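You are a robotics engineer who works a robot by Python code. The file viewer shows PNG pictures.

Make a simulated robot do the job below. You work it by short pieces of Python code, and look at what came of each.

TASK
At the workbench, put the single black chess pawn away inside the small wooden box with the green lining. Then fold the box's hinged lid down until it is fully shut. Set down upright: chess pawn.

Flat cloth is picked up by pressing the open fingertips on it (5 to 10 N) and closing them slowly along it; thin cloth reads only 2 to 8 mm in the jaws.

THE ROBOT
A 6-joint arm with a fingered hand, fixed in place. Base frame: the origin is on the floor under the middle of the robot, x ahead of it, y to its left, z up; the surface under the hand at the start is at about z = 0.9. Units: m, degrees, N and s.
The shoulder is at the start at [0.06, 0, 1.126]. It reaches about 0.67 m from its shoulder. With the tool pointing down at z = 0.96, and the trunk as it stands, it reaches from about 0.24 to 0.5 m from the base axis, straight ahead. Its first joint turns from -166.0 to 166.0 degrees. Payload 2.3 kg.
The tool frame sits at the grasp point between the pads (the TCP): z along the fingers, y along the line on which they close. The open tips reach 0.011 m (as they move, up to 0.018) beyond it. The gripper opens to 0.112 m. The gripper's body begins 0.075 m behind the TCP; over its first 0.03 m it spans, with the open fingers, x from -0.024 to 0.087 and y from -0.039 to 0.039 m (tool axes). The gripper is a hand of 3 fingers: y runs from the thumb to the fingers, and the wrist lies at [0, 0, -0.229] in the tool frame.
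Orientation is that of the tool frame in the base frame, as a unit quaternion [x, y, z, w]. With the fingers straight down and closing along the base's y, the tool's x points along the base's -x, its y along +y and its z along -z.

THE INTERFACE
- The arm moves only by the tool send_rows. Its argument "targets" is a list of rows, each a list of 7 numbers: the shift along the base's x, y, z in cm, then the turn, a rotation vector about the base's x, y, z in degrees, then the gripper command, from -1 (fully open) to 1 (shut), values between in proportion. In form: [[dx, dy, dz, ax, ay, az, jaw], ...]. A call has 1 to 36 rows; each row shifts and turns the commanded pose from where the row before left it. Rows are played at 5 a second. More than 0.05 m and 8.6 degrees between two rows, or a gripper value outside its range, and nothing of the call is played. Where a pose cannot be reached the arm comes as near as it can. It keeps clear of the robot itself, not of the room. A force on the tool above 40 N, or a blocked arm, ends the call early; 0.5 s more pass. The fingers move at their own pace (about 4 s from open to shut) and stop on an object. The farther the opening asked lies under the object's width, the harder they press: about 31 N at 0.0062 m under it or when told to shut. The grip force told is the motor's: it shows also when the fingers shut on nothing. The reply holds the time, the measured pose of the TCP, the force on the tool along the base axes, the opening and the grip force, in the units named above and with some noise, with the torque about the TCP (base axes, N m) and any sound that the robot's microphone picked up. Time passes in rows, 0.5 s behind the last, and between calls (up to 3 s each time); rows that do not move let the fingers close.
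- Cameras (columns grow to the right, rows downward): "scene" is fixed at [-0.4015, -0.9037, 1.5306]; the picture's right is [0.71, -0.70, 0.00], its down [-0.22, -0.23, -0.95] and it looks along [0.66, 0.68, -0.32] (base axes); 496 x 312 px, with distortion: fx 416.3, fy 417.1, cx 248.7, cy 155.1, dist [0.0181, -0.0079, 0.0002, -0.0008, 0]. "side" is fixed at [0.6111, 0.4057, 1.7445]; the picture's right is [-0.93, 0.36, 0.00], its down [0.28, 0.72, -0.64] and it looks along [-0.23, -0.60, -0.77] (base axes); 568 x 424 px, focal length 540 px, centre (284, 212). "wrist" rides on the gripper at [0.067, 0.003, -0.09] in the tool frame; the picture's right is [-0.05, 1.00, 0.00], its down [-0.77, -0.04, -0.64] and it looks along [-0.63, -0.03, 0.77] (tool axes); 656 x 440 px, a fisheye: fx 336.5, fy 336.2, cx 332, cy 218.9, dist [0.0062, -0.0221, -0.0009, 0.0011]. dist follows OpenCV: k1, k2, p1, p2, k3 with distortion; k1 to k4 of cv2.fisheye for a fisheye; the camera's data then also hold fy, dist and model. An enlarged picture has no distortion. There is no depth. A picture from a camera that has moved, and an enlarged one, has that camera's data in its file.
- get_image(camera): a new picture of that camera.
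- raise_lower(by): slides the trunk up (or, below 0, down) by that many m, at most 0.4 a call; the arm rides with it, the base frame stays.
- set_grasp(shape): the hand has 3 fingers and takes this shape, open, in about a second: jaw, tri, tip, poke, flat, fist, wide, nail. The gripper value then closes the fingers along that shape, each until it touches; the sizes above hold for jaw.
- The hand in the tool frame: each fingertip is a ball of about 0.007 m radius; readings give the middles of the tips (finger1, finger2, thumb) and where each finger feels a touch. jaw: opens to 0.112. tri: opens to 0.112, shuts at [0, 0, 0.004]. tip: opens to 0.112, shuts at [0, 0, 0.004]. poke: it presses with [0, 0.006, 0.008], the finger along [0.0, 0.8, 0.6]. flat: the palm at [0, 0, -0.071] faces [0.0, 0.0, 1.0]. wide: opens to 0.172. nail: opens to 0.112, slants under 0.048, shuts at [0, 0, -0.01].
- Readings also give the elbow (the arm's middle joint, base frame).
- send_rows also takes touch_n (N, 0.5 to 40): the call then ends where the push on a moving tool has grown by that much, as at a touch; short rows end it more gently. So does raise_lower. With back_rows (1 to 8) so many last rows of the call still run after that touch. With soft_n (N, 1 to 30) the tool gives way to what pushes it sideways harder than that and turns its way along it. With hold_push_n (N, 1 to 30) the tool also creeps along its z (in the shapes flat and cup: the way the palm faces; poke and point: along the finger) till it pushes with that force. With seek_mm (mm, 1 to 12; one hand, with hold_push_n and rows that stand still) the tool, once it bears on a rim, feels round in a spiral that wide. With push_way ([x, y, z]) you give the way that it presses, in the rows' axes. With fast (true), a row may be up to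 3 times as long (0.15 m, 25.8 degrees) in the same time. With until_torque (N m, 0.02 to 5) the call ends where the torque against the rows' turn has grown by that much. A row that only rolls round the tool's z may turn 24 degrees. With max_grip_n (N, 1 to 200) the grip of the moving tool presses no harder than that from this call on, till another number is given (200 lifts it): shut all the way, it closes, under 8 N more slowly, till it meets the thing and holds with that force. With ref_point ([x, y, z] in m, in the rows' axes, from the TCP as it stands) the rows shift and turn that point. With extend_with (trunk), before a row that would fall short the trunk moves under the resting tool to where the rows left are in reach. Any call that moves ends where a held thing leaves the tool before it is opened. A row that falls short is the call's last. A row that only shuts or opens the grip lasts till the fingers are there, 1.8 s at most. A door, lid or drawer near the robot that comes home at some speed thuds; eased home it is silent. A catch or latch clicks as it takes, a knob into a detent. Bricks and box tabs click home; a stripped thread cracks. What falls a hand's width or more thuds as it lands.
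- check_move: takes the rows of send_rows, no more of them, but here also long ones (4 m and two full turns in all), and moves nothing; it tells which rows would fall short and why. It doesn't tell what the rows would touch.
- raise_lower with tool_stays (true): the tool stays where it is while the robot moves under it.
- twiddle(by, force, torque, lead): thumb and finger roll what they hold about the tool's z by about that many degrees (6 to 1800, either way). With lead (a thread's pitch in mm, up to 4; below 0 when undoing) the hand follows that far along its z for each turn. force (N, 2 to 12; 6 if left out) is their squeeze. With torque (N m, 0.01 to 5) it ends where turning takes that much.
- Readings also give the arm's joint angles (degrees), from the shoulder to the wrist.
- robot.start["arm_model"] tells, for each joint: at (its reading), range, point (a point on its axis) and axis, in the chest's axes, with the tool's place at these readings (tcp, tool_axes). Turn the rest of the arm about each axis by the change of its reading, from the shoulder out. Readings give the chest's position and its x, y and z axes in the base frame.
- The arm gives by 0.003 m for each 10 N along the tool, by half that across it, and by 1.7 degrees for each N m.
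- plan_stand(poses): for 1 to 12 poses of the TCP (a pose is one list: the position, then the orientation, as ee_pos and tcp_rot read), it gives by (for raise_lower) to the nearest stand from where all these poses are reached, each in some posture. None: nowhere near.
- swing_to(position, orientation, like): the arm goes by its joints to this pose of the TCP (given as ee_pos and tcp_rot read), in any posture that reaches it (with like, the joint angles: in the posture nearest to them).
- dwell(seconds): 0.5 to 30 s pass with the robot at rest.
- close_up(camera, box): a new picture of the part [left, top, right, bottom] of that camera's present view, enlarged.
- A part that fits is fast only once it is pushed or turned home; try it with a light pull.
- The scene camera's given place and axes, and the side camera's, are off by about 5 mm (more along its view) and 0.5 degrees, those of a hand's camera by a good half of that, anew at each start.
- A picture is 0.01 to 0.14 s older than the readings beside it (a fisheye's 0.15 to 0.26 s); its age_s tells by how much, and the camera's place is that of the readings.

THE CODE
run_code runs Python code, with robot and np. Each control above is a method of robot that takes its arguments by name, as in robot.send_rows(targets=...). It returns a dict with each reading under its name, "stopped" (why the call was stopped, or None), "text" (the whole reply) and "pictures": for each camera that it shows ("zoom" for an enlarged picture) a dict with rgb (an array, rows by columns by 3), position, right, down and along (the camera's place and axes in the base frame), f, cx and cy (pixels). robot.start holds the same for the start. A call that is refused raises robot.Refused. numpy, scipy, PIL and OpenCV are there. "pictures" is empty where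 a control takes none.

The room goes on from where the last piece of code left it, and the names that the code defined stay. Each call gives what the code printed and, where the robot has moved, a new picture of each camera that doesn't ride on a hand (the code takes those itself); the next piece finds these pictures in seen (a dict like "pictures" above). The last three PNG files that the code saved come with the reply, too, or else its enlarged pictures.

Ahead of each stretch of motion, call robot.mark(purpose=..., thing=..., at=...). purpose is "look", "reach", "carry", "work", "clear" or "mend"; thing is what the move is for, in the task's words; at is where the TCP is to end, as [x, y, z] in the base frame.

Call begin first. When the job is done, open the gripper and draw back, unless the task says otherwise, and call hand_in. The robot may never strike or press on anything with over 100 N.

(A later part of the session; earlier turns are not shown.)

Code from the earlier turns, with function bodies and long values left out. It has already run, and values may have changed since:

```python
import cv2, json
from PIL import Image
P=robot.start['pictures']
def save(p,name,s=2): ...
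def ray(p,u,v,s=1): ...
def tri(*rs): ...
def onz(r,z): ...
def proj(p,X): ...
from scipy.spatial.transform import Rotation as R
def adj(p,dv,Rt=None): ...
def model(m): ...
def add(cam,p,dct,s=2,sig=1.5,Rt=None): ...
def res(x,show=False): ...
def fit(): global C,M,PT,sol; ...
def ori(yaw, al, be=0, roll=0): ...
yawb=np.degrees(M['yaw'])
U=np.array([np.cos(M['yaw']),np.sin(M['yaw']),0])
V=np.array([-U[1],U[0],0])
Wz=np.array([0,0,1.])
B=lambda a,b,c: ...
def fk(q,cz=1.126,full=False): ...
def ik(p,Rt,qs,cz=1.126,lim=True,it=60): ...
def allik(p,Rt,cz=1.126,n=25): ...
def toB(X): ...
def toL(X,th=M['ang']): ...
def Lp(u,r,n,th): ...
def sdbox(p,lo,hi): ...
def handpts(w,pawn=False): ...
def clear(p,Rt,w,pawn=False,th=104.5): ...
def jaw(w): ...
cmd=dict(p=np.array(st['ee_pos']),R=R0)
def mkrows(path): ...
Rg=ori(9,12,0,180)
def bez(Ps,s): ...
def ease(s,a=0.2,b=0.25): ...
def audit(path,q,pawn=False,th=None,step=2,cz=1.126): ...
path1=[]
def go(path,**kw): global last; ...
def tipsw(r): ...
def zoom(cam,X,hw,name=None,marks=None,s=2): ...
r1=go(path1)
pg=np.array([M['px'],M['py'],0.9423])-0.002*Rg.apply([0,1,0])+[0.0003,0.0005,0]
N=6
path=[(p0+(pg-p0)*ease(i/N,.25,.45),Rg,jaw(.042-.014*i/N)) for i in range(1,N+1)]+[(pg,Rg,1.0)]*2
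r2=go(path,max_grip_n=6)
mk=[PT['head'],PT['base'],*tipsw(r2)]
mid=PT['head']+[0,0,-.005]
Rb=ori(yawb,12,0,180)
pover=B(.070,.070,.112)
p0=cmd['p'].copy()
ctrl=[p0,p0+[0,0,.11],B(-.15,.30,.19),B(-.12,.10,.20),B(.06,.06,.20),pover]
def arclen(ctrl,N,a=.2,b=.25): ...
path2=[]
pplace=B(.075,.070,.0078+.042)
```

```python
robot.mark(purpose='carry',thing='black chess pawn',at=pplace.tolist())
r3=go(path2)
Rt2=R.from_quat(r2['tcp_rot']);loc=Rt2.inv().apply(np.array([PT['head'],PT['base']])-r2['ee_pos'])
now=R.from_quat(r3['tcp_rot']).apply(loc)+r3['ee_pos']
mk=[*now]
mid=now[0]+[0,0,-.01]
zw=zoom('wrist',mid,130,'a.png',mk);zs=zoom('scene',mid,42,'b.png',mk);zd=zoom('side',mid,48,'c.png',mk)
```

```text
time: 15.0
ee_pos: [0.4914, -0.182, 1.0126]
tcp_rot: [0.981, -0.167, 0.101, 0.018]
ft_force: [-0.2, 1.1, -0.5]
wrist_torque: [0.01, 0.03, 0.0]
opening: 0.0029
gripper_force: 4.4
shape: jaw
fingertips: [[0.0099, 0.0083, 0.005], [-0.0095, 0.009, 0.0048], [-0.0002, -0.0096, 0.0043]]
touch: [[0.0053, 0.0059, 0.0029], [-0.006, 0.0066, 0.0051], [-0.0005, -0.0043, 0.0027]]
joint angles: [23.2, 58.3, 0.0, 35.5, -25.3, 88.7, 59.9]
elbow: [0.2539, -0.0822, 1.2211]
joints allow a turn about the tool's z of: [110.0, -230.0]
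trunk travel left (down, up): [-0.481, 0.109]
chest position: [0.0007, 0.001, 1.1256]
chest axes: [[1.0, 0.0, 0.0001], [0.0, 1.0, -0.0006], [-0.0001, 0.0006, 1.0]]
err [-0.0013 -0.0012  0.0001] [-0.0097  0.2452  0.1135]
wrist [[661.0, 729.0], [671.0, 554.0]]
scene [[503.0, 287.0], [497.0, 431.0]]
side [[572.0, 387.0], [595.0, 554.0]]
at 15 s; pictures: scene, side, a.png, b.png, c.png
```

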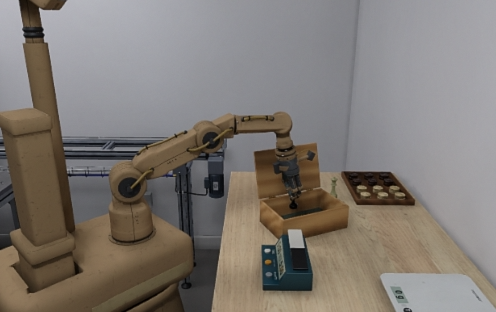

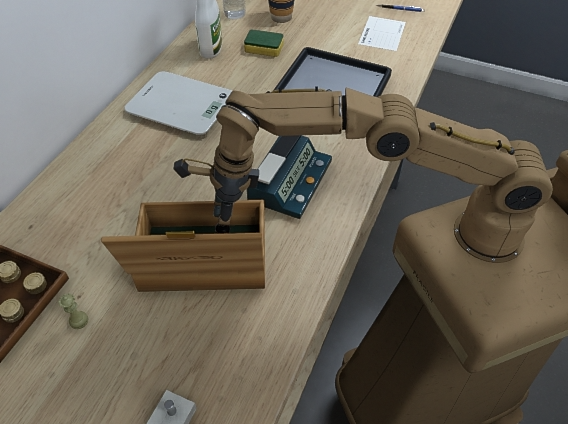

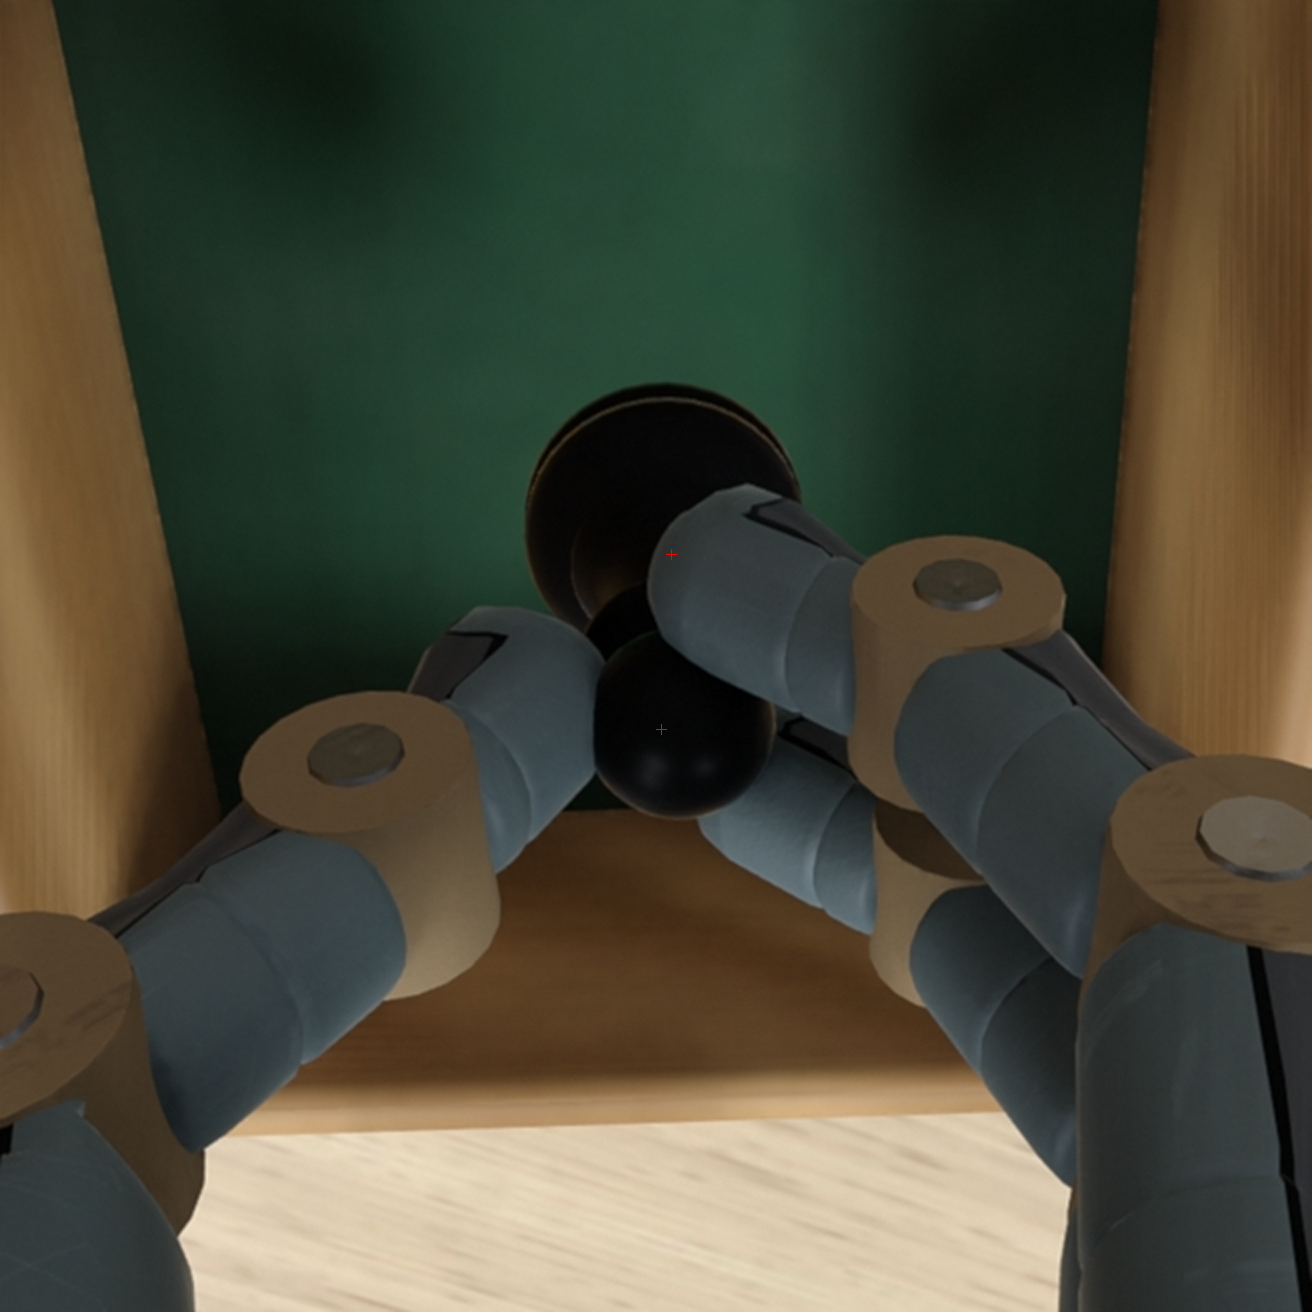

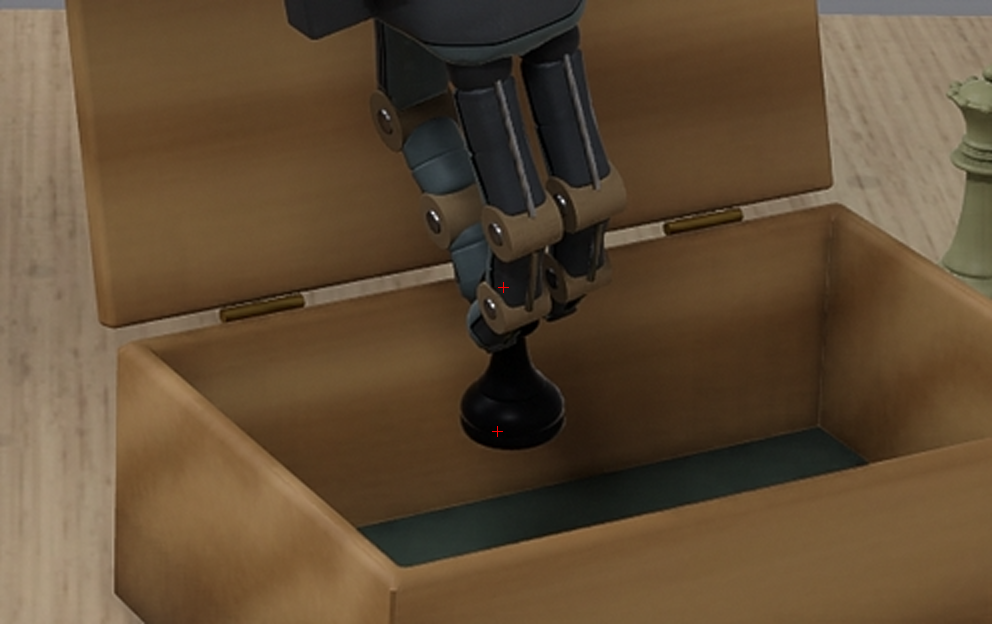

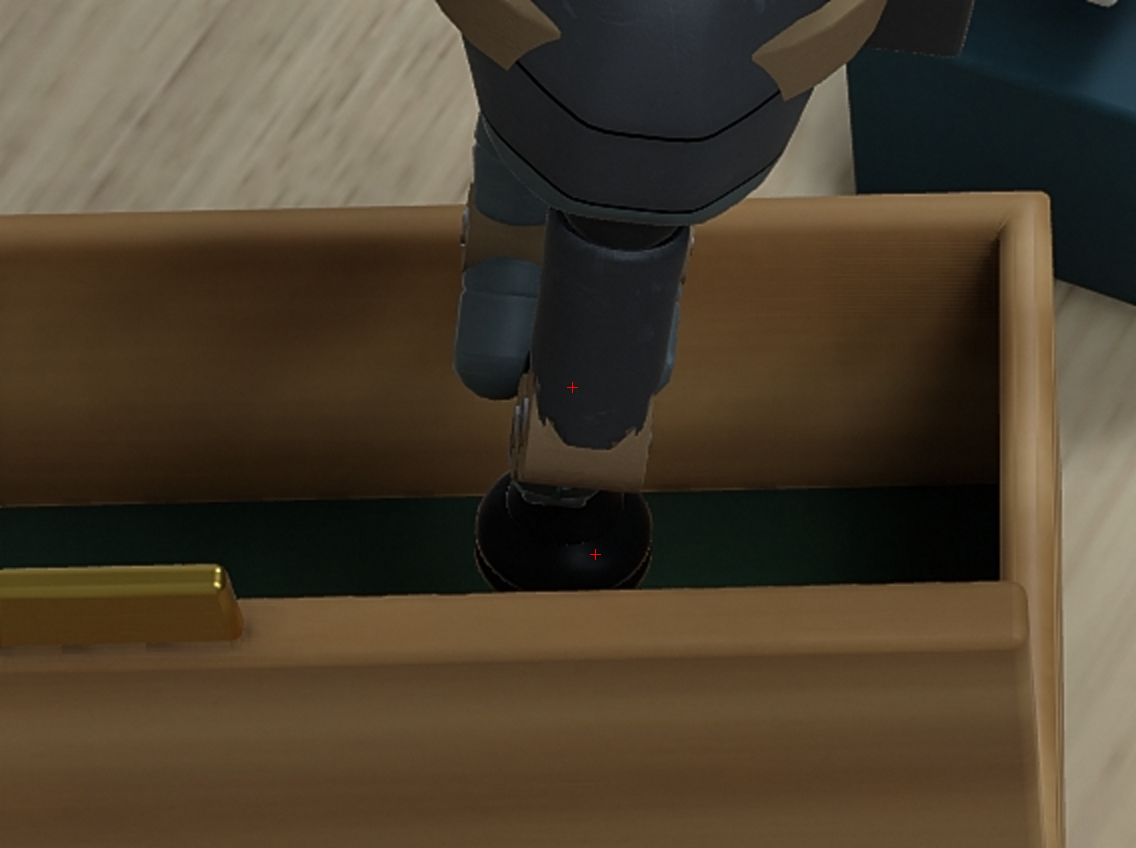

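```python
Rt3=R.from_quat(r3['tcp_rot'])
aw,as_,ad=adj(zw,C[2],Rt3),adj(zs,C[0]),adj(zd,C[1])
base,e=tri(ray(as_,513,431,2),ray(ad,564,552,2),ray(aw,663,522,2));print(base-now[1],e)
head=onz(ray(aw,683,722,2),now[0][2]);print(head-now[0])
ax=head-base;print(np.linalg.norm(ax));ax/=np.linalg.norm(ax);print(np.degrees([ax@U,ax@V]))
c=np.cross(ax,Wz);Rfix=R.from_rotvec(c)
Rp=Rfix*Rb;print(np.degrees(np.arcsin([Rp.apply([0,0,1])@U,Rp.apply([0,0,1])@V])))
pplace=B(.056,.070,.0078+.042);pnear=pplace+[0,0,.009]
def seg(p1,R1,N,j0,j1=None,a=.3,b=.3,p0=None,Ra=None):
    p0=cmd['p'] if p0 is None else p0;Ra=cmd['R'] if Ra is None else Ra;j1=j0 if j1 is None else j1
    rv=(R1*Ra.inv()).as_rotvec()
    return [(p0+(p1-p0)*ease(i/N,a,b),R.from_rotvec(rv*ease(i/N,a,b))*Ra,j0+(j1-j0)*i/N) for i in range(1,N+1)]
path3=seg(pnear,Rp,6,1.)
audit(path3,np.array(last['joint angles']),True,step=1)
print(robot.check_move(targets=mkrows(path3+[(pplace-[0,0,.005],Rp,1.)]))['text'])
```

```text
[ 0.0038 -0.0015 -0.0002] [0.0007, 0.0007, 0.0011]
[-0.0001 -0.0017  0.    ]
0.04072633086415406
[-4.9384 -2.0648]
[ 7.0627 -2.0356]
max step 1.3097921802925714 1.2744442396216062 6
0 [ 0.4918 -0.1805  1.009 ] [ 23.  56.   0.  40. -24.  85.  62.] 0.0 [0.056 0.088 0.045 0.075]
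1 [ 0.4892 -0.1796  0.9986] [ 23.  57.   0.  42. -24.  84.  63.] 0.0 [0.053 0.09  0.045 0.069]
2 [ 0.4861 -0.1785  0.9859] [ 22.  58.   0.  43. -24.  82.  63.] 0.0 [0.05  0.089 0.039 0.06 ]
3 [ 0.483  -0.1774  0.9732] [ 22.  59.   0.  44. -24.  81.  64.] 0.0 [0.046 0.089 0.031 0.052]
4 [ 0.4804 -0.1765  0.9628] [ 22.  60.   0.  45. -24.  80.  65.] 0.0 [0.044 0.089 0.026 0.047]
5 [ 0.4795 -0.1762  0.9593] [ 22.  60.   0.  45. -25.  80.  65.] 0.0 [0.043 0.088 0.025 0.046]
every row is in reach
fingertips at the last pose, as now bent (base frame): [[0.486, -0.188, 0.942], [0.467, -0.184, 0.94], [0.483, -0.168, 0.941]]
at 15 s; pictures: scene, side
```

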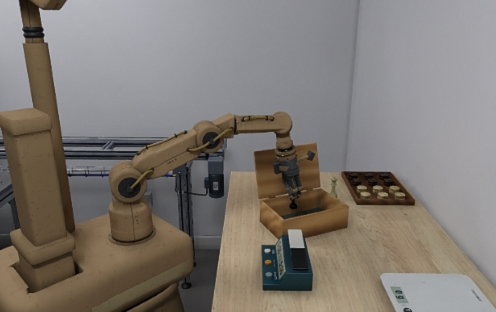

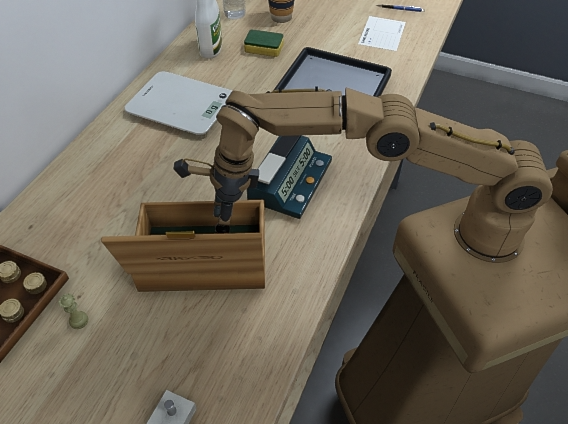

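```python
robot.mark(purpose='carry',thing='black chess pawn',at=pplace.tolist())
pnear=pplace+[0,0,.006]
r4=go(seg(pnear,Rp,7,1.,a=.25,b=.45))
r5=go([(pnear-[0,0,.0015*i],Rp,1.) for i in range(1,7)],touch_n=1.5)
print(toB(r5['ee_pos']))
mid=np.array(r5['ee_pos'])+[0,0,-.012]
zw=zoom('wrist',mid,130,'a.png');zs=zoom('scene',mid,42,'b.png')
```

```text
time: 16.8
ee_pos: [0.4791, -0.1779, 0.9574]
tcp_rot: [0.984, -0.165, 0.058, 0.028]
ft_force: [1.2, -0.4, 0.1]
wrist_torque: [-0.02, 0.01, 0.02]
opening: 0.0029
gripper_force: 4.1
shape: jaw
fingertips: [[0.0099, 0.0083, 0.005], [-0.0095, 0.009, 0.0048], [-0.0002, -0.0096, 0.0043]]
touch: [[0.0054, 0.0061, 0.0031], [-0.0064, 0.0071, 0.005], [-0.0006, -0.0038, 0.0035]]
joint angles: [22.3, 61.5, 0.0, 43.4, -24.6, 80.5, 64.3]
elbow: [0.2596, -0.0813, 1.2118]
joints allow a turn about the tool's z of: [100.0, -230.0]
trunk travel left (down, up): [-0.481, 0.109]
chest position: [0.0007, 0.0011, 1.1256]
chest axes: [[1.0, 0.0, 0.0001], [0.0, 1.0, -0.0006], [-0.0001, 0.0006, 1.0]]
err [-0.0004 -0.0017  0.0011] [-0.0112 -0.0334  0.1918]
time: 18.7
ee_pos: [0.4792, -0.1786, 0.95]
tcp_rot: [0.984, -0.165, 0.058, 0.028]
ft_force: [1.1, 0.3, 1.0]
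wrist_torque: [0.0, 0.05, 0.0]
opening: 0.003
gripper_force: 4.7
shape: jaw
fingertips: [[0.0099, 0.0083, 0.005], [-0.0104, 0.0094, 0.0053], [-0.0002, -0.0096, 0.0043]]
touch: [[0.0053, 0.0053, 0.0027], [-0.007, 0.0072, 0.0064], [0.0001, -0.0045, 0.0021]]
joint angles: [22.3, 62.0, 0.0, 44.3, -24.0, 78.8, 65.0]
elbow: [0.2596, -0.0818, 1.2104]
joints allow a turn about the tool's z of: [100.0, -230.0]
trunk travel left (down, up): [-0.481, 0.109]
chest position: [0.0007, 0.0011, 1.1256]
chest axes: [[1.0, 0.0, 0.0001], [0.0, 1.0, -0.0006], [-0.0001, 0.0006, 1.0]]
stopped in row 6: the force on the tool changed by as much as was asked; the commanded pose now lies on the row's line, as far along as the tool got
err [-0.0003 -0.0024  0.0027] [-0.0112 -0.0334  0.1918]
[0.0565 0.0676 0.0495]
at 19 s; pictures: scene, side, a.png, b.png
```

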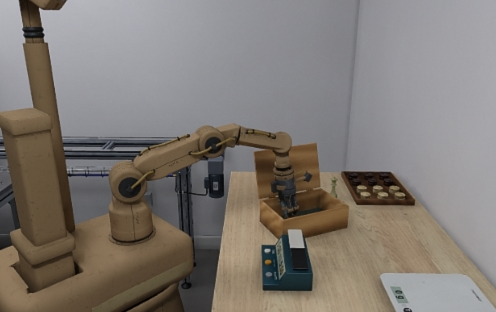

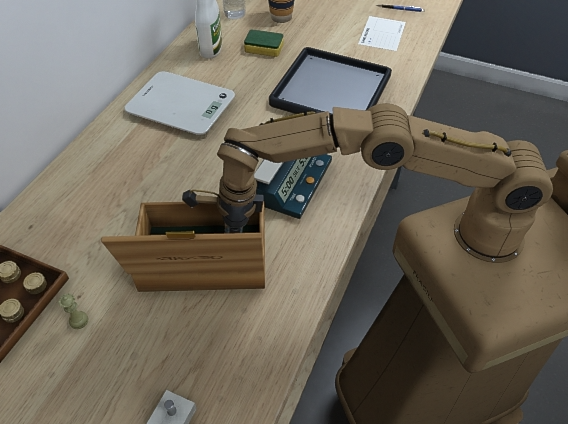

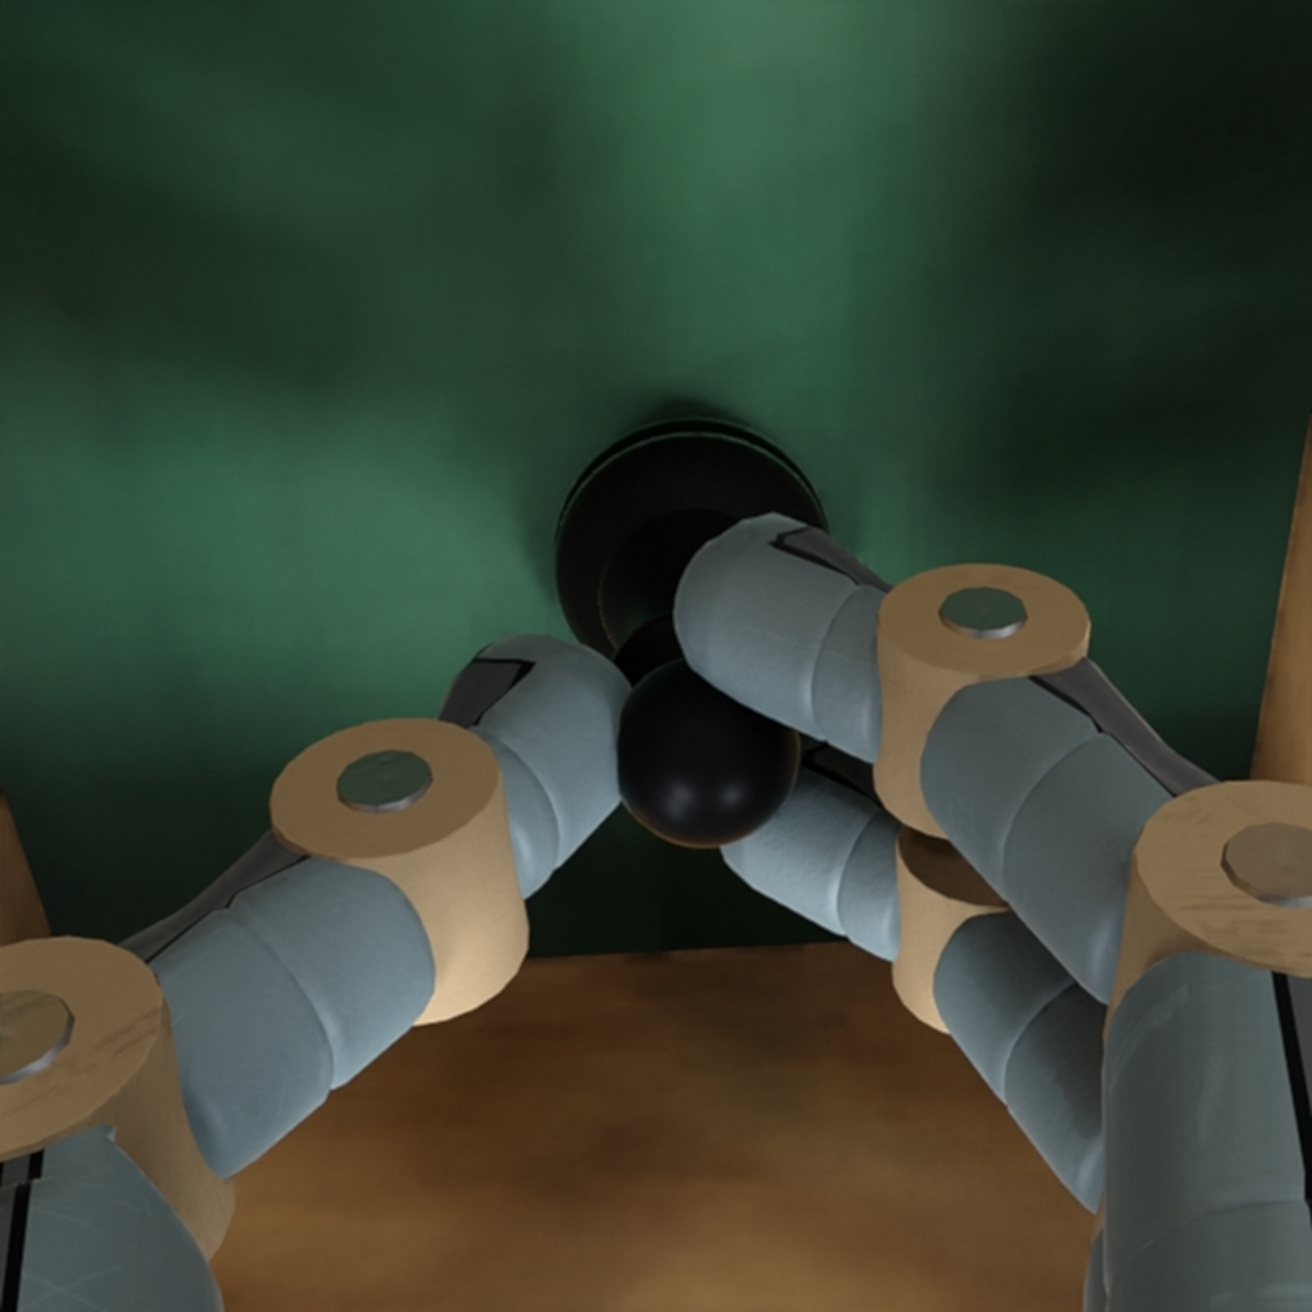

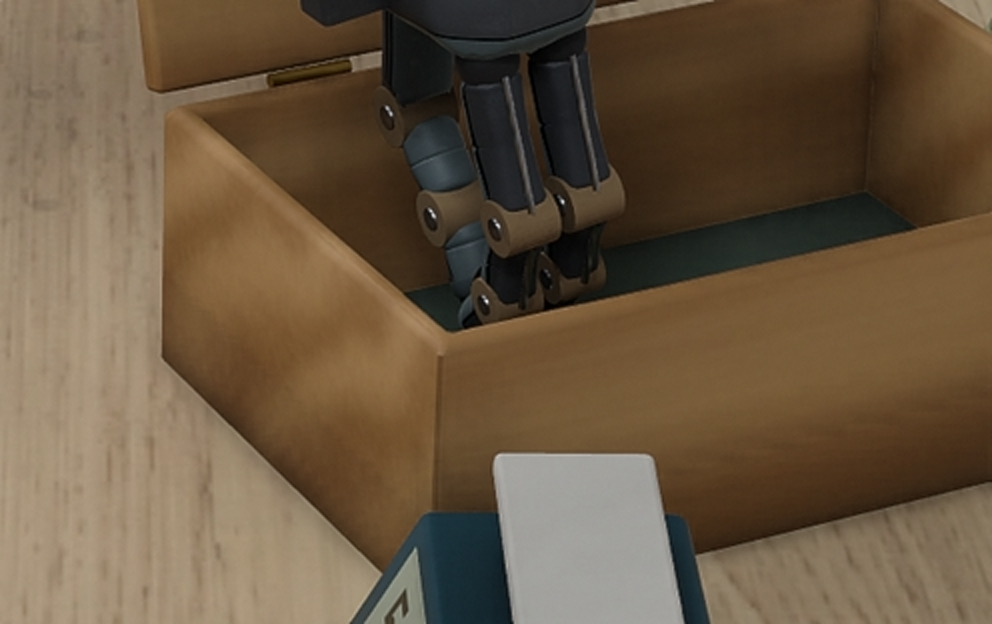

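```python
Rt5=R.from_quat(r5['tcp_rot']);p5=np.array(r5['ee_pos'])
def ontool(p,r,uv,x):
    Rt=R.from_quat(r['tcp_rot']);o,d=ray(adj(p,C[2],Rt),*uv,2);o=Rt.inv().apply(o-r['ee_pos']);d=Rt.inv().apply(d)
    return o+d*(x-o[0])/d[0]
print(ontool(zw,r5,(385,785),.009),ontool(zw,r5,(15,1035),.01),ontool(zw,r5,(983,615),.019),ontool(zw,r5,(1285,865),.02))
mkt=[(0,0,-.075),(0,0,-.12),(0,0,-.17),(0,0,-.229),(-.05,0,-.10),(-.05,0,-.14)]
mk=Rt5.apply(mkt)+p5
mid=Rt5.apply([0,0,-.14])+p5
zs=zoom('scene',mid,75,'b.png',mk);zd=zoom('side',mid,85,'c.png',mk)
```

```text
[ 0.009  -0.0172 -0.0138] [ 0.01   -0.0329 -0.0353] [ 0.019   0.0199 -0.0126] [ 0.02    0.0305 -0.0366]
scene [[516.0, 447.0], [506.0, 356.0], [495.0, 252.0], [482.0, 126.0], [413.0, 429.0], [403.0, 346.0]]
side [[558.0, 588.0], [568.0, 478.0], [580.0, 345.0], [596.0, 172.0], [761.0, 538.0], [777.0, 437.0]]
at 19 s; pictures: b.png, c.png
```

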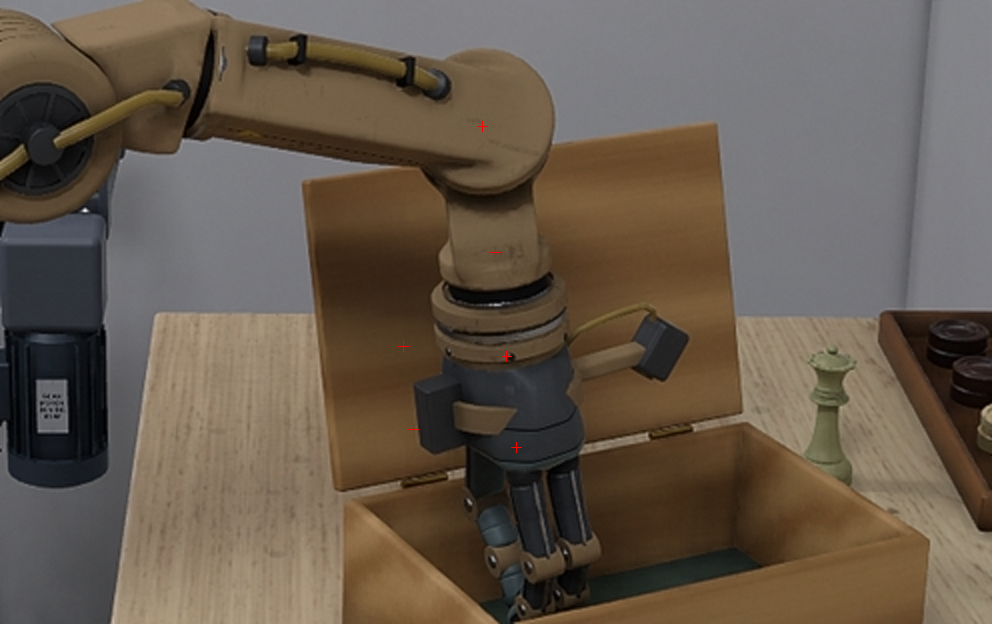

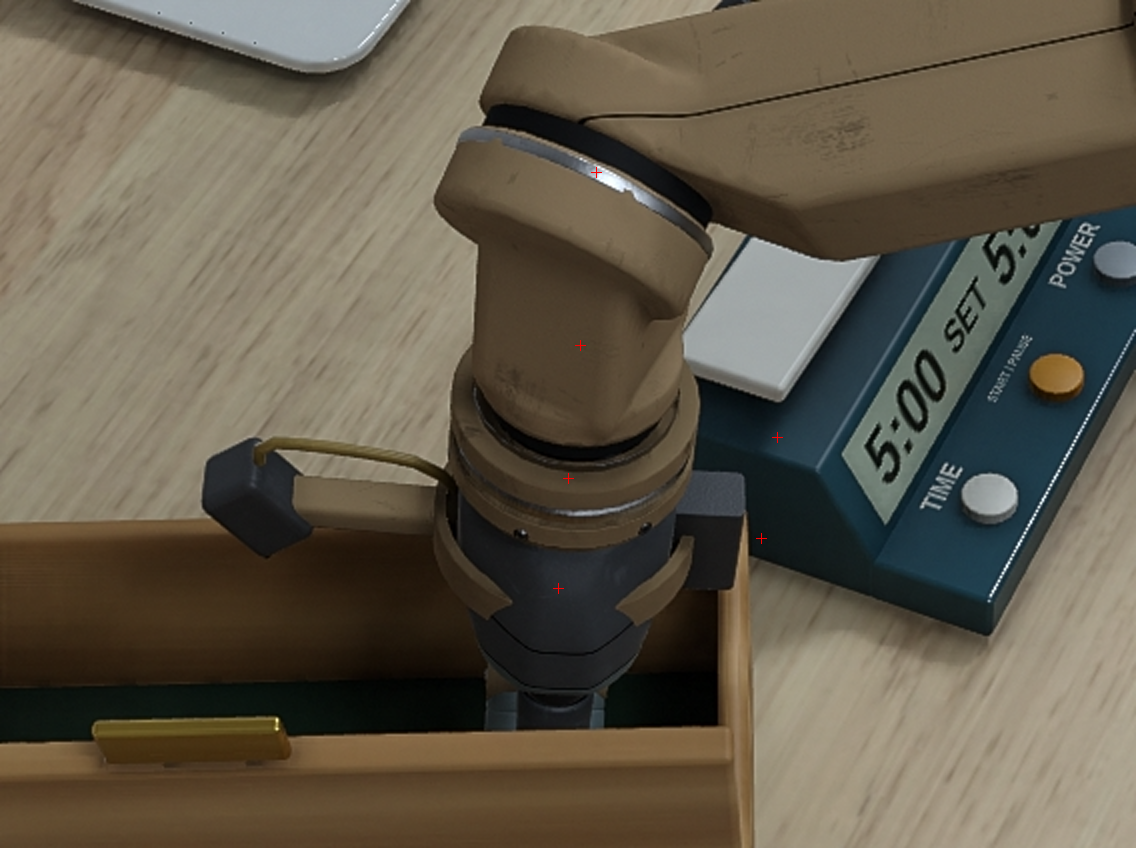

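```python
def handpts(w,pawn=False):
    s=[];h=w/2+.007;k=w/.112
    for x,sg in((.01,1),(-.01,1),(0,-1)):
        s+=[(x,sg*h,.004,.007)]
    for x,sg in((.01,1),(-.01,1),(0,-1)):
        for dx in(-.003,.003):
            s+=[(x+dx,sg*(h+.010*(1-k)-.001*k),-.0135,.0085),(x+dx,sg*(.031+.022*k),-.036,.0095)]
        s+=[(x,sg*(.027+.01*k),-.058,.009)]
    for z in(-.095,-.13,-.17,-.229): s.append((0,0,z,.036))
    s+=[(.07,0,-.095,.024),(-.038,0,-.088,.012),(-.038,0,-.11,.012)]
    return np.array(s)
def lidpose(th,al=38,be_end=48,w=.022,rth=None,n=.015,u=.116):
    be=be_end*max(0,(95-th)/95)**1.6
    Rt=ori(yawb,al,be,180)
    if rth is None: rth=np.interp(th,[0,4,16,60,105],[.1435,.1435,.141,.143,.146])
    return Lp(u,rth,n,th)-Rt.apply([0,-(w/2+.0075),.004]),Rt
def detail(p,Rt,w,th):
    h=handpts(w);X=Rt.apply(h[:,:3])+p
    L=toL(X,np.radians(th))
    d=np.minimum(sdbox(L,[0,0,0],[.229,.152,.008]),sdbox(L,[.0945,.15,.002],[.1345,.17,.006]))-h[:,3]
    return L[:3].round(4).tolist(),d[:3].round(4),d[3:].min().round(4)
q=np.array(last['joint angles'])
for th in (104.5,95,85,70,55,40,25,15,8,0):
    p,Rt=lidpose(th);q,e=ik(p,Rt,q)
    print(th,q.round(0),round(e,4),detail(p,Rt,.022,th),clear(p,Rt,.022,th=th)[2:].round(3))
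p,Rt=lidpose(104.5,n=.022,rth=.19);print(ik(p,Rt,[5,45,0,45,-30,70,80]))
```

```text
104.5 [  6.  39.   0.  57. -26.  56.  93.] 0.0 ([[0.1239, 0.1428, -0.0219], [0.1081, 0.1309, -0.0188], [0.116, 0.1458, 0.0145]], array([ 0.0149,  0.0118, -0.0005]), np.float64(0.0037)) [0.126 0.223]
95 [  9.  37.   0.  58. -23.  55.  89.] 0.0 ([[0.1239, 0.1483, -0.0219], [0.1081, 0.136, -0.0208], [0.116, 0.1453, 0.0145]], array([ 0.0149,  0.0138, -0.0005]), np.float64(0.006)) [0.13  0.211]
85 [ 14.  36.   0.  60. -18.  54.  83.] 0.0 ([[0.1239, 0.1532, -0.021], [0.1081, 0.1409, -0.0218], [0.116, 0.1447, 0.0145]], array([ 0.0141,  0.0148, -0.0005]), np.float64(0.0071)) [0.133 0.195]
70 [22. 35.  0. 63. -5. 51. 72.] 0.0 ([[0.1239, 0.1587, -0.0188], [0.1081, 0.1467, -0.0219], [0.116, 0.1438, 0.0145]], array([ 0.013 ,  0.0149, -0.0005]), np.float64(0.0086)) [0.135 0.169]
55 [30. 38.  0. 64. 10. 51. 58.] 0.0 ([[0.1239, 0.1627, -0.0162], [0.1081, 0.1513, -0.021], [0.116, 0.143, 0.0145]], array([ 0.0112,  0.014 , -0.0005]), np.float64(0.0099)) [0.112 0.139]
40 [38. 43.  0. 63. 24. 55. 44.] 0.0 ([[0.1239, 0.1657, -0.0135], [0.1081, 0.155, -0.0197], [0.116, 0.1423, 0.0146]], array([ 0.0085,  0.0129, -0.0004]), np.float64(0.0106)) [0.079 0.108]
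25 [44. 52.  0. 58. 34. 62. 33.] 0.0 ([[0.1239, 0.1676, -0.0111], [0.1081, 0.1576, -0.0183], [0.116, 0.1417, 0.0146]], array([ 0.0061,  0.0121, -0.0004]), np.float64(0.0088)) [0.043 0.076]
15 [48. 60.  0. 52. 38. 68. 28.] 0.0 ([[0.1239, 0.1688, -0.0097], [0.1081, 0.1591, -0.0174], [0.116, 0.1415, 0.0146]], array([ 0.0047,  0.0118, -0.0004]), np.float64(0.0081)) [0.018 0.055]
8 [50. 68.  0. 45. 39. 73. 26.] 0.0 ([[0.1239, 0.171, -0.0089], [0.1081, 0.1616, -0.0168], [0.116, 0.143, 0.0146]], array([ 0.0039,  0.0118, -0.0004]), np.float64(0.0085)) [0.005 0.045]
0 [52. 78.  0. 32. 40. 81. 27.] 0.0 ([[0.1239, 0.1725, -0.008], [0.1081, 0.1633, -0.0162], [0.116, 0.1438, 0.0146]], array([ 0.0033,  0.0112, -0.0004]), np.float64(0.0085)) [0.004 0.023]
(array([  3.3979,  44.7303,   0.    ,  34.6697, -32.1167,  75.5208,  86.4124]), np.float64(3.7579588647953276e-06))
at 19 s; pictures: none, as the robot has not moved
```

```python
wo=.032
pS,RS=lidpose(104.5,al=39,w=wo,n=.0255,rth=.147)
p0=cmd['p'].copy();Ra=cmd['R']
zS=RS.apply([0,0,1])
ctrl=[p0,p0+[0,0,.09],B(.03,.03,.24),B(.02,.18,.30),Lp(.075,.215,.004,104.5),pS]
rv=(RS*Ra.inv()).as_rotvec()
rel=[(p0,Ra,jaw(wo))]
path4=[]
for s in arclen(ctrl,18,.25,.45):
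    k=np.clip((s-.03)/.65,0,1);k=k*k*(3-2*k)
    path4.append((bez(ctrl,s),R.from_rotvec(rv*k)*Ra,jaw(wo)))
audit(rel+path4,np.array(last['joint angles']),step=1)
arc=[(*lidpose(th,al=39),jaw(.022)) for th in np.linspace(100,-1,16)]
print(robot.check_move(targets=mkrows(rel+path4+arc))['text'])
```

```text
max step 3.05750525118381 5.782176566001796 19
0 [ 0.4792 -0.1786  0.95  ] [ 22.  61.   0.  46. -24.  78.  66.] 0.0 [0.038 0.096 0.017 0.035]
1 [ 0.4792 -0.1786  0.9534] [ 22.  61.   0.  45. -24.  79.  65.] 0.0 [0.039 0.096 0.018 0.036]
2 [ 0.4789 -0.1788  0.9636] [ 22.  60.   0.  44. -25.  81.  64.] 0.0 [0.041 0.097 0.021 0.04 ]
3 [ 0.4778 -0.1793  0.9806] [ 22.  58.   0.  43. -26.  84.  63.] 0.0 [0.046 0.097 0.027 0.044]
4 [ 0.4757 -0.1795  1.0043] [ 23.  54.   0.  45. -26.  85.  62.] 0.0 [0.053 0.099 0.036 0.054]
5 [ 0.4727 -0.1779  1.0338] [ 23.  47.   0.  51. -25.  82.  63.] 0.0 [0.06  0.1   0.057 0.071]
6 [ 0.4705 -0.1727  1.0638] [ 22.  39.   0.  59. -22.  77.  65.] 0.0 [0.064 0.092 0.082 0.096]
7 [ 0.4703 -0.1627  1.0927] [ 21.  31.   0.  67. -20.  71.  68.] 0.0 [0.062 0.087 0.108 0.124]
8 [ 0.4734 -0.1478  1.1192] [ 19.  24.   0.  74. -18.  64.  73.] 0.0 [0.055 0.081 0.133 0.154]
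9 [ 0.4808 -0.1285  1.1416] [ 16.  19.   0.  79. -19.  58.  79.] 0.0 [0.046 0.069 0.155 0.183]
10 [ 0.4935 -0.1063  1.1582] [ 11.  17.   0.  80. -21.  54.  87.] 0.0 [0.036 0.052 0.17  0.211]
11 [ 0.5114 -0.0858  1.1654] [  7.  19.   0.  76. -25.  55.  93.] 0.0 [0.035 0.037 0.175 0.233]
12 [ 0.5315 -0.073   1.1614] [  4.  25.   0.  69. -28.  58.  95.] 0.0 [0.034 0.024 0.172 0.244]
13 [ 0.5483 -0.07    1.1499] [  3.  30.   0.  64. -29.  58.  96.] 0.0 [0.021 0.013 0.161 0.244]
14 [ 0.5595 -0.0723  1.1373] [  4.  33.   0.  61. -28.  57.  96.] 0.0 [0.013 0.01  0.149 0.238]
15 [ 0.5665 -0.0759  1.1268] [  4.  36.   0.  60. -28.  55.  96.] 0.0 [0.011 0.012 0.138 0.232]
16 [ 0.5707 -0.0791  1.119 ] [  5.  37.   0.  59. -27.  54.  96.] 0.0 [0.01  0.012 0.131 0.227]
17 [ 0.573  -0.0813  1.1142] [  5.  38.   0.  59. -27.  53.  96.] 0.0 [0.01  0.012 0.126 0.224]
18 [ 0.5737 -0.082   1.1126] [  5.  38.   0.  59. -27.  53.  96.] 0.0 [0.01  0.012 0.124 0.223]
every row is in reach
fingertips at the last pose, as now bent (base frame): [[0.516, -0.276, 0.969], [0.505, -0.262, 0.96], [0.514, -0.258, 0.979]]
at 19 s; pictures: scene, side
```

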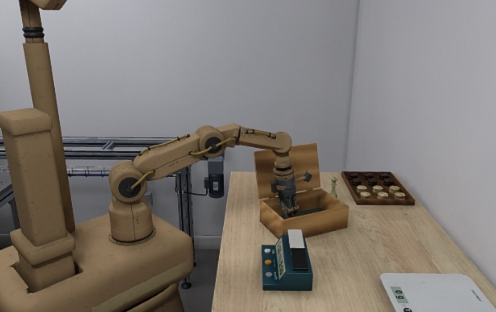

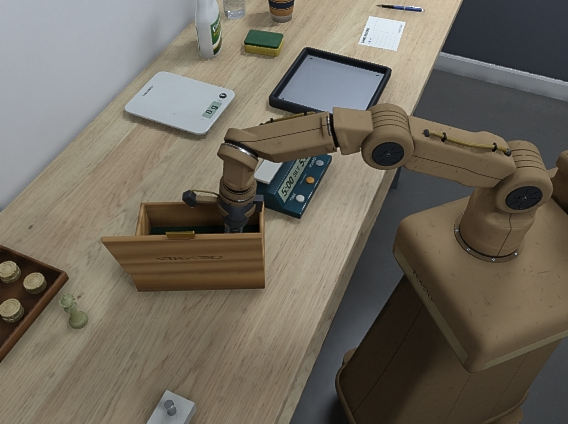

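```python
robot.mark(purpose='clear',thing='black chess pawn',at=p0.tolist())
r6=go(rel)
mid=np.array(r6['ee_pos'])+[0,0,-.012]
zw=zoom('wrist',mid,150,'a.png',s=1)
```

```text
time: 20.0
ee_pos: [0.4793, -0.1787, 0.9499]
tcp_rot: [0.984, -0.165, 0.058, 0.028]
ft_force: [0.3, -0.6, 0.6]
mean force: [0.12, 0.07, 0.12]
wrist_torque: [0.02, 0.0, 0.02]
opening: 0.0293
gripper_force: 0.2
shape: jaw
fingertips: [[0.0101, 0.0228, 0.0056], [-0.0105, 0.0219, 0.005], [-0.0006, -0.0239, 0.0038]]
joint angles: [22.3, 62.0, 0.0, 44.3, -24.0, 78.7, 65.0]
elbow: [0.2596, -0.0818, 1.2104]
joints allow a turn about the tool's z of: [100.0, -230.0]
trunk travel left (down, up): [-0.481, 0.109]
chest position: [0.0007, 0.0011, 1.1256]
chest axes: [[1.0, 0.0, 0.0001], [0.0, 1.0, -0.0006], [-0.0001, 0.0006, 1.0]]
err [ 0.0001 -0.0001 -0.0001] [0. 0. 0.]
at 20 s; pictures: scene, side, a.png
```

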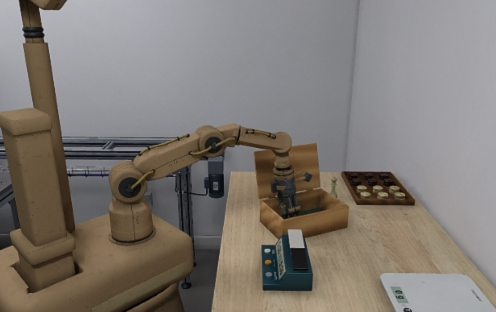

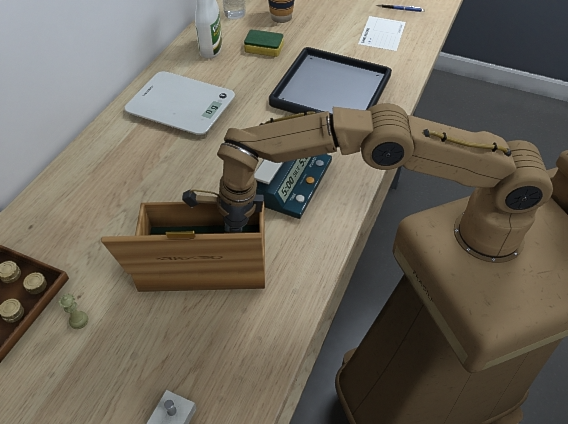

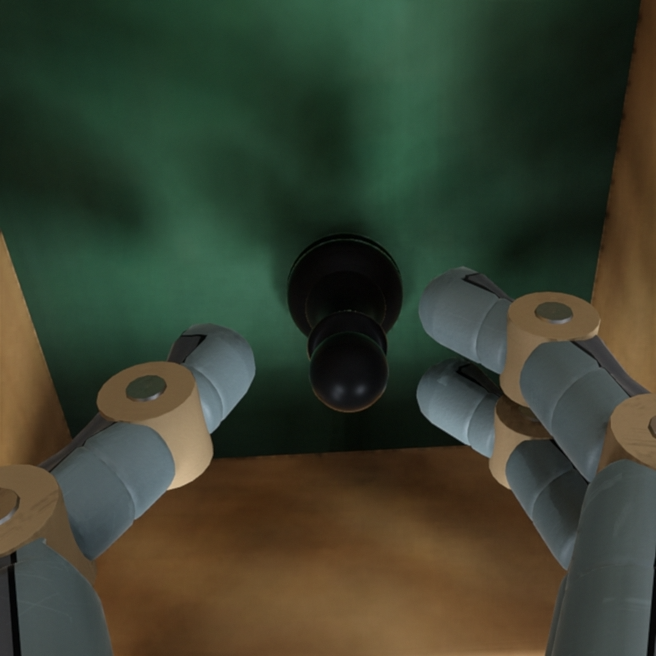

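```python
robot.mark(purpose='reach',thing="box's hinged lid",at=pS.tolist())
r7=go(path4)
print(toL(tipsw(r7)))
def tabmk(th): return [Lp(u,r,n,th) for u in(.0945,.1345) for r,n in((.170,.002),(.170,.006))]
mk=[*tipsw(r7),*tabmk(104.5)]
w=robot.get_image(camera='wrist')['pictures']['wrist'];save(w,'a.png')
zs=zoom('scene',B(.09,.13,.15),80,'b.png',mk);zd=zoom('side',pS,48,'c.png',mk)
```

```text
time: 24.0
ee_pos: [0.5748, -0.0811, 1.1108]
tcp_rot: [0.929, -0.161, 0.329, 0.057]
ft_force: [-0.1, -0.1, -0.3]
wrist_torque: [0.03, -0.05, -0.03]
opening: 0.03
gripper_force: 0.0
shape: jaw
fingertips: [[0.0101, 0.0228, 0.0056], [-0.0105, 0.0219, 0.005], [-0.0006, -0.0239, 0.0038]]
joint angles: [5.1, 38.7, 0.0, 58.5, -26.7, 53.0, 96.4]
elbow: [0.2253, -0.0133, 1.2876]
joints allow a turn about the tool's z of: [70.0, -270.0]
trunk travel left (down, up): [-0.481, 0.109]
chest position: [0.0003, 0.0006, 1.1259]
chest axes: [[1.0, 0.0, 0.0001], [0.0, 1.0, -0.001], [-0.0001, 0.001, 1.0]]
err [ 0.0011  0.0009 -0.0018] [ 0.001  -0.0028 -0.218 ]
[[ 0.1255  0.1389 -0.0191]
 [ 0.1091  0.127  -0.015 ]
 [ 0.1162  0.1454  0.0275]]
scene [[526.0, 166.0], [497.0, 193.0], [465.0, 153.0], [448.0, 113.0], [444.0, 113.0], [515.0, 103.0], [511.0, 103.0]]
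side [[492.0, 290.0], [636.0, 354.0], [538.0, 620.0], [698.0, 342.0], [697.0, 373.0], [362.0, 350.0], [360.0, 381.0]]
at 24 s; pictures: scene, side, a.png, b.png, c.png
```

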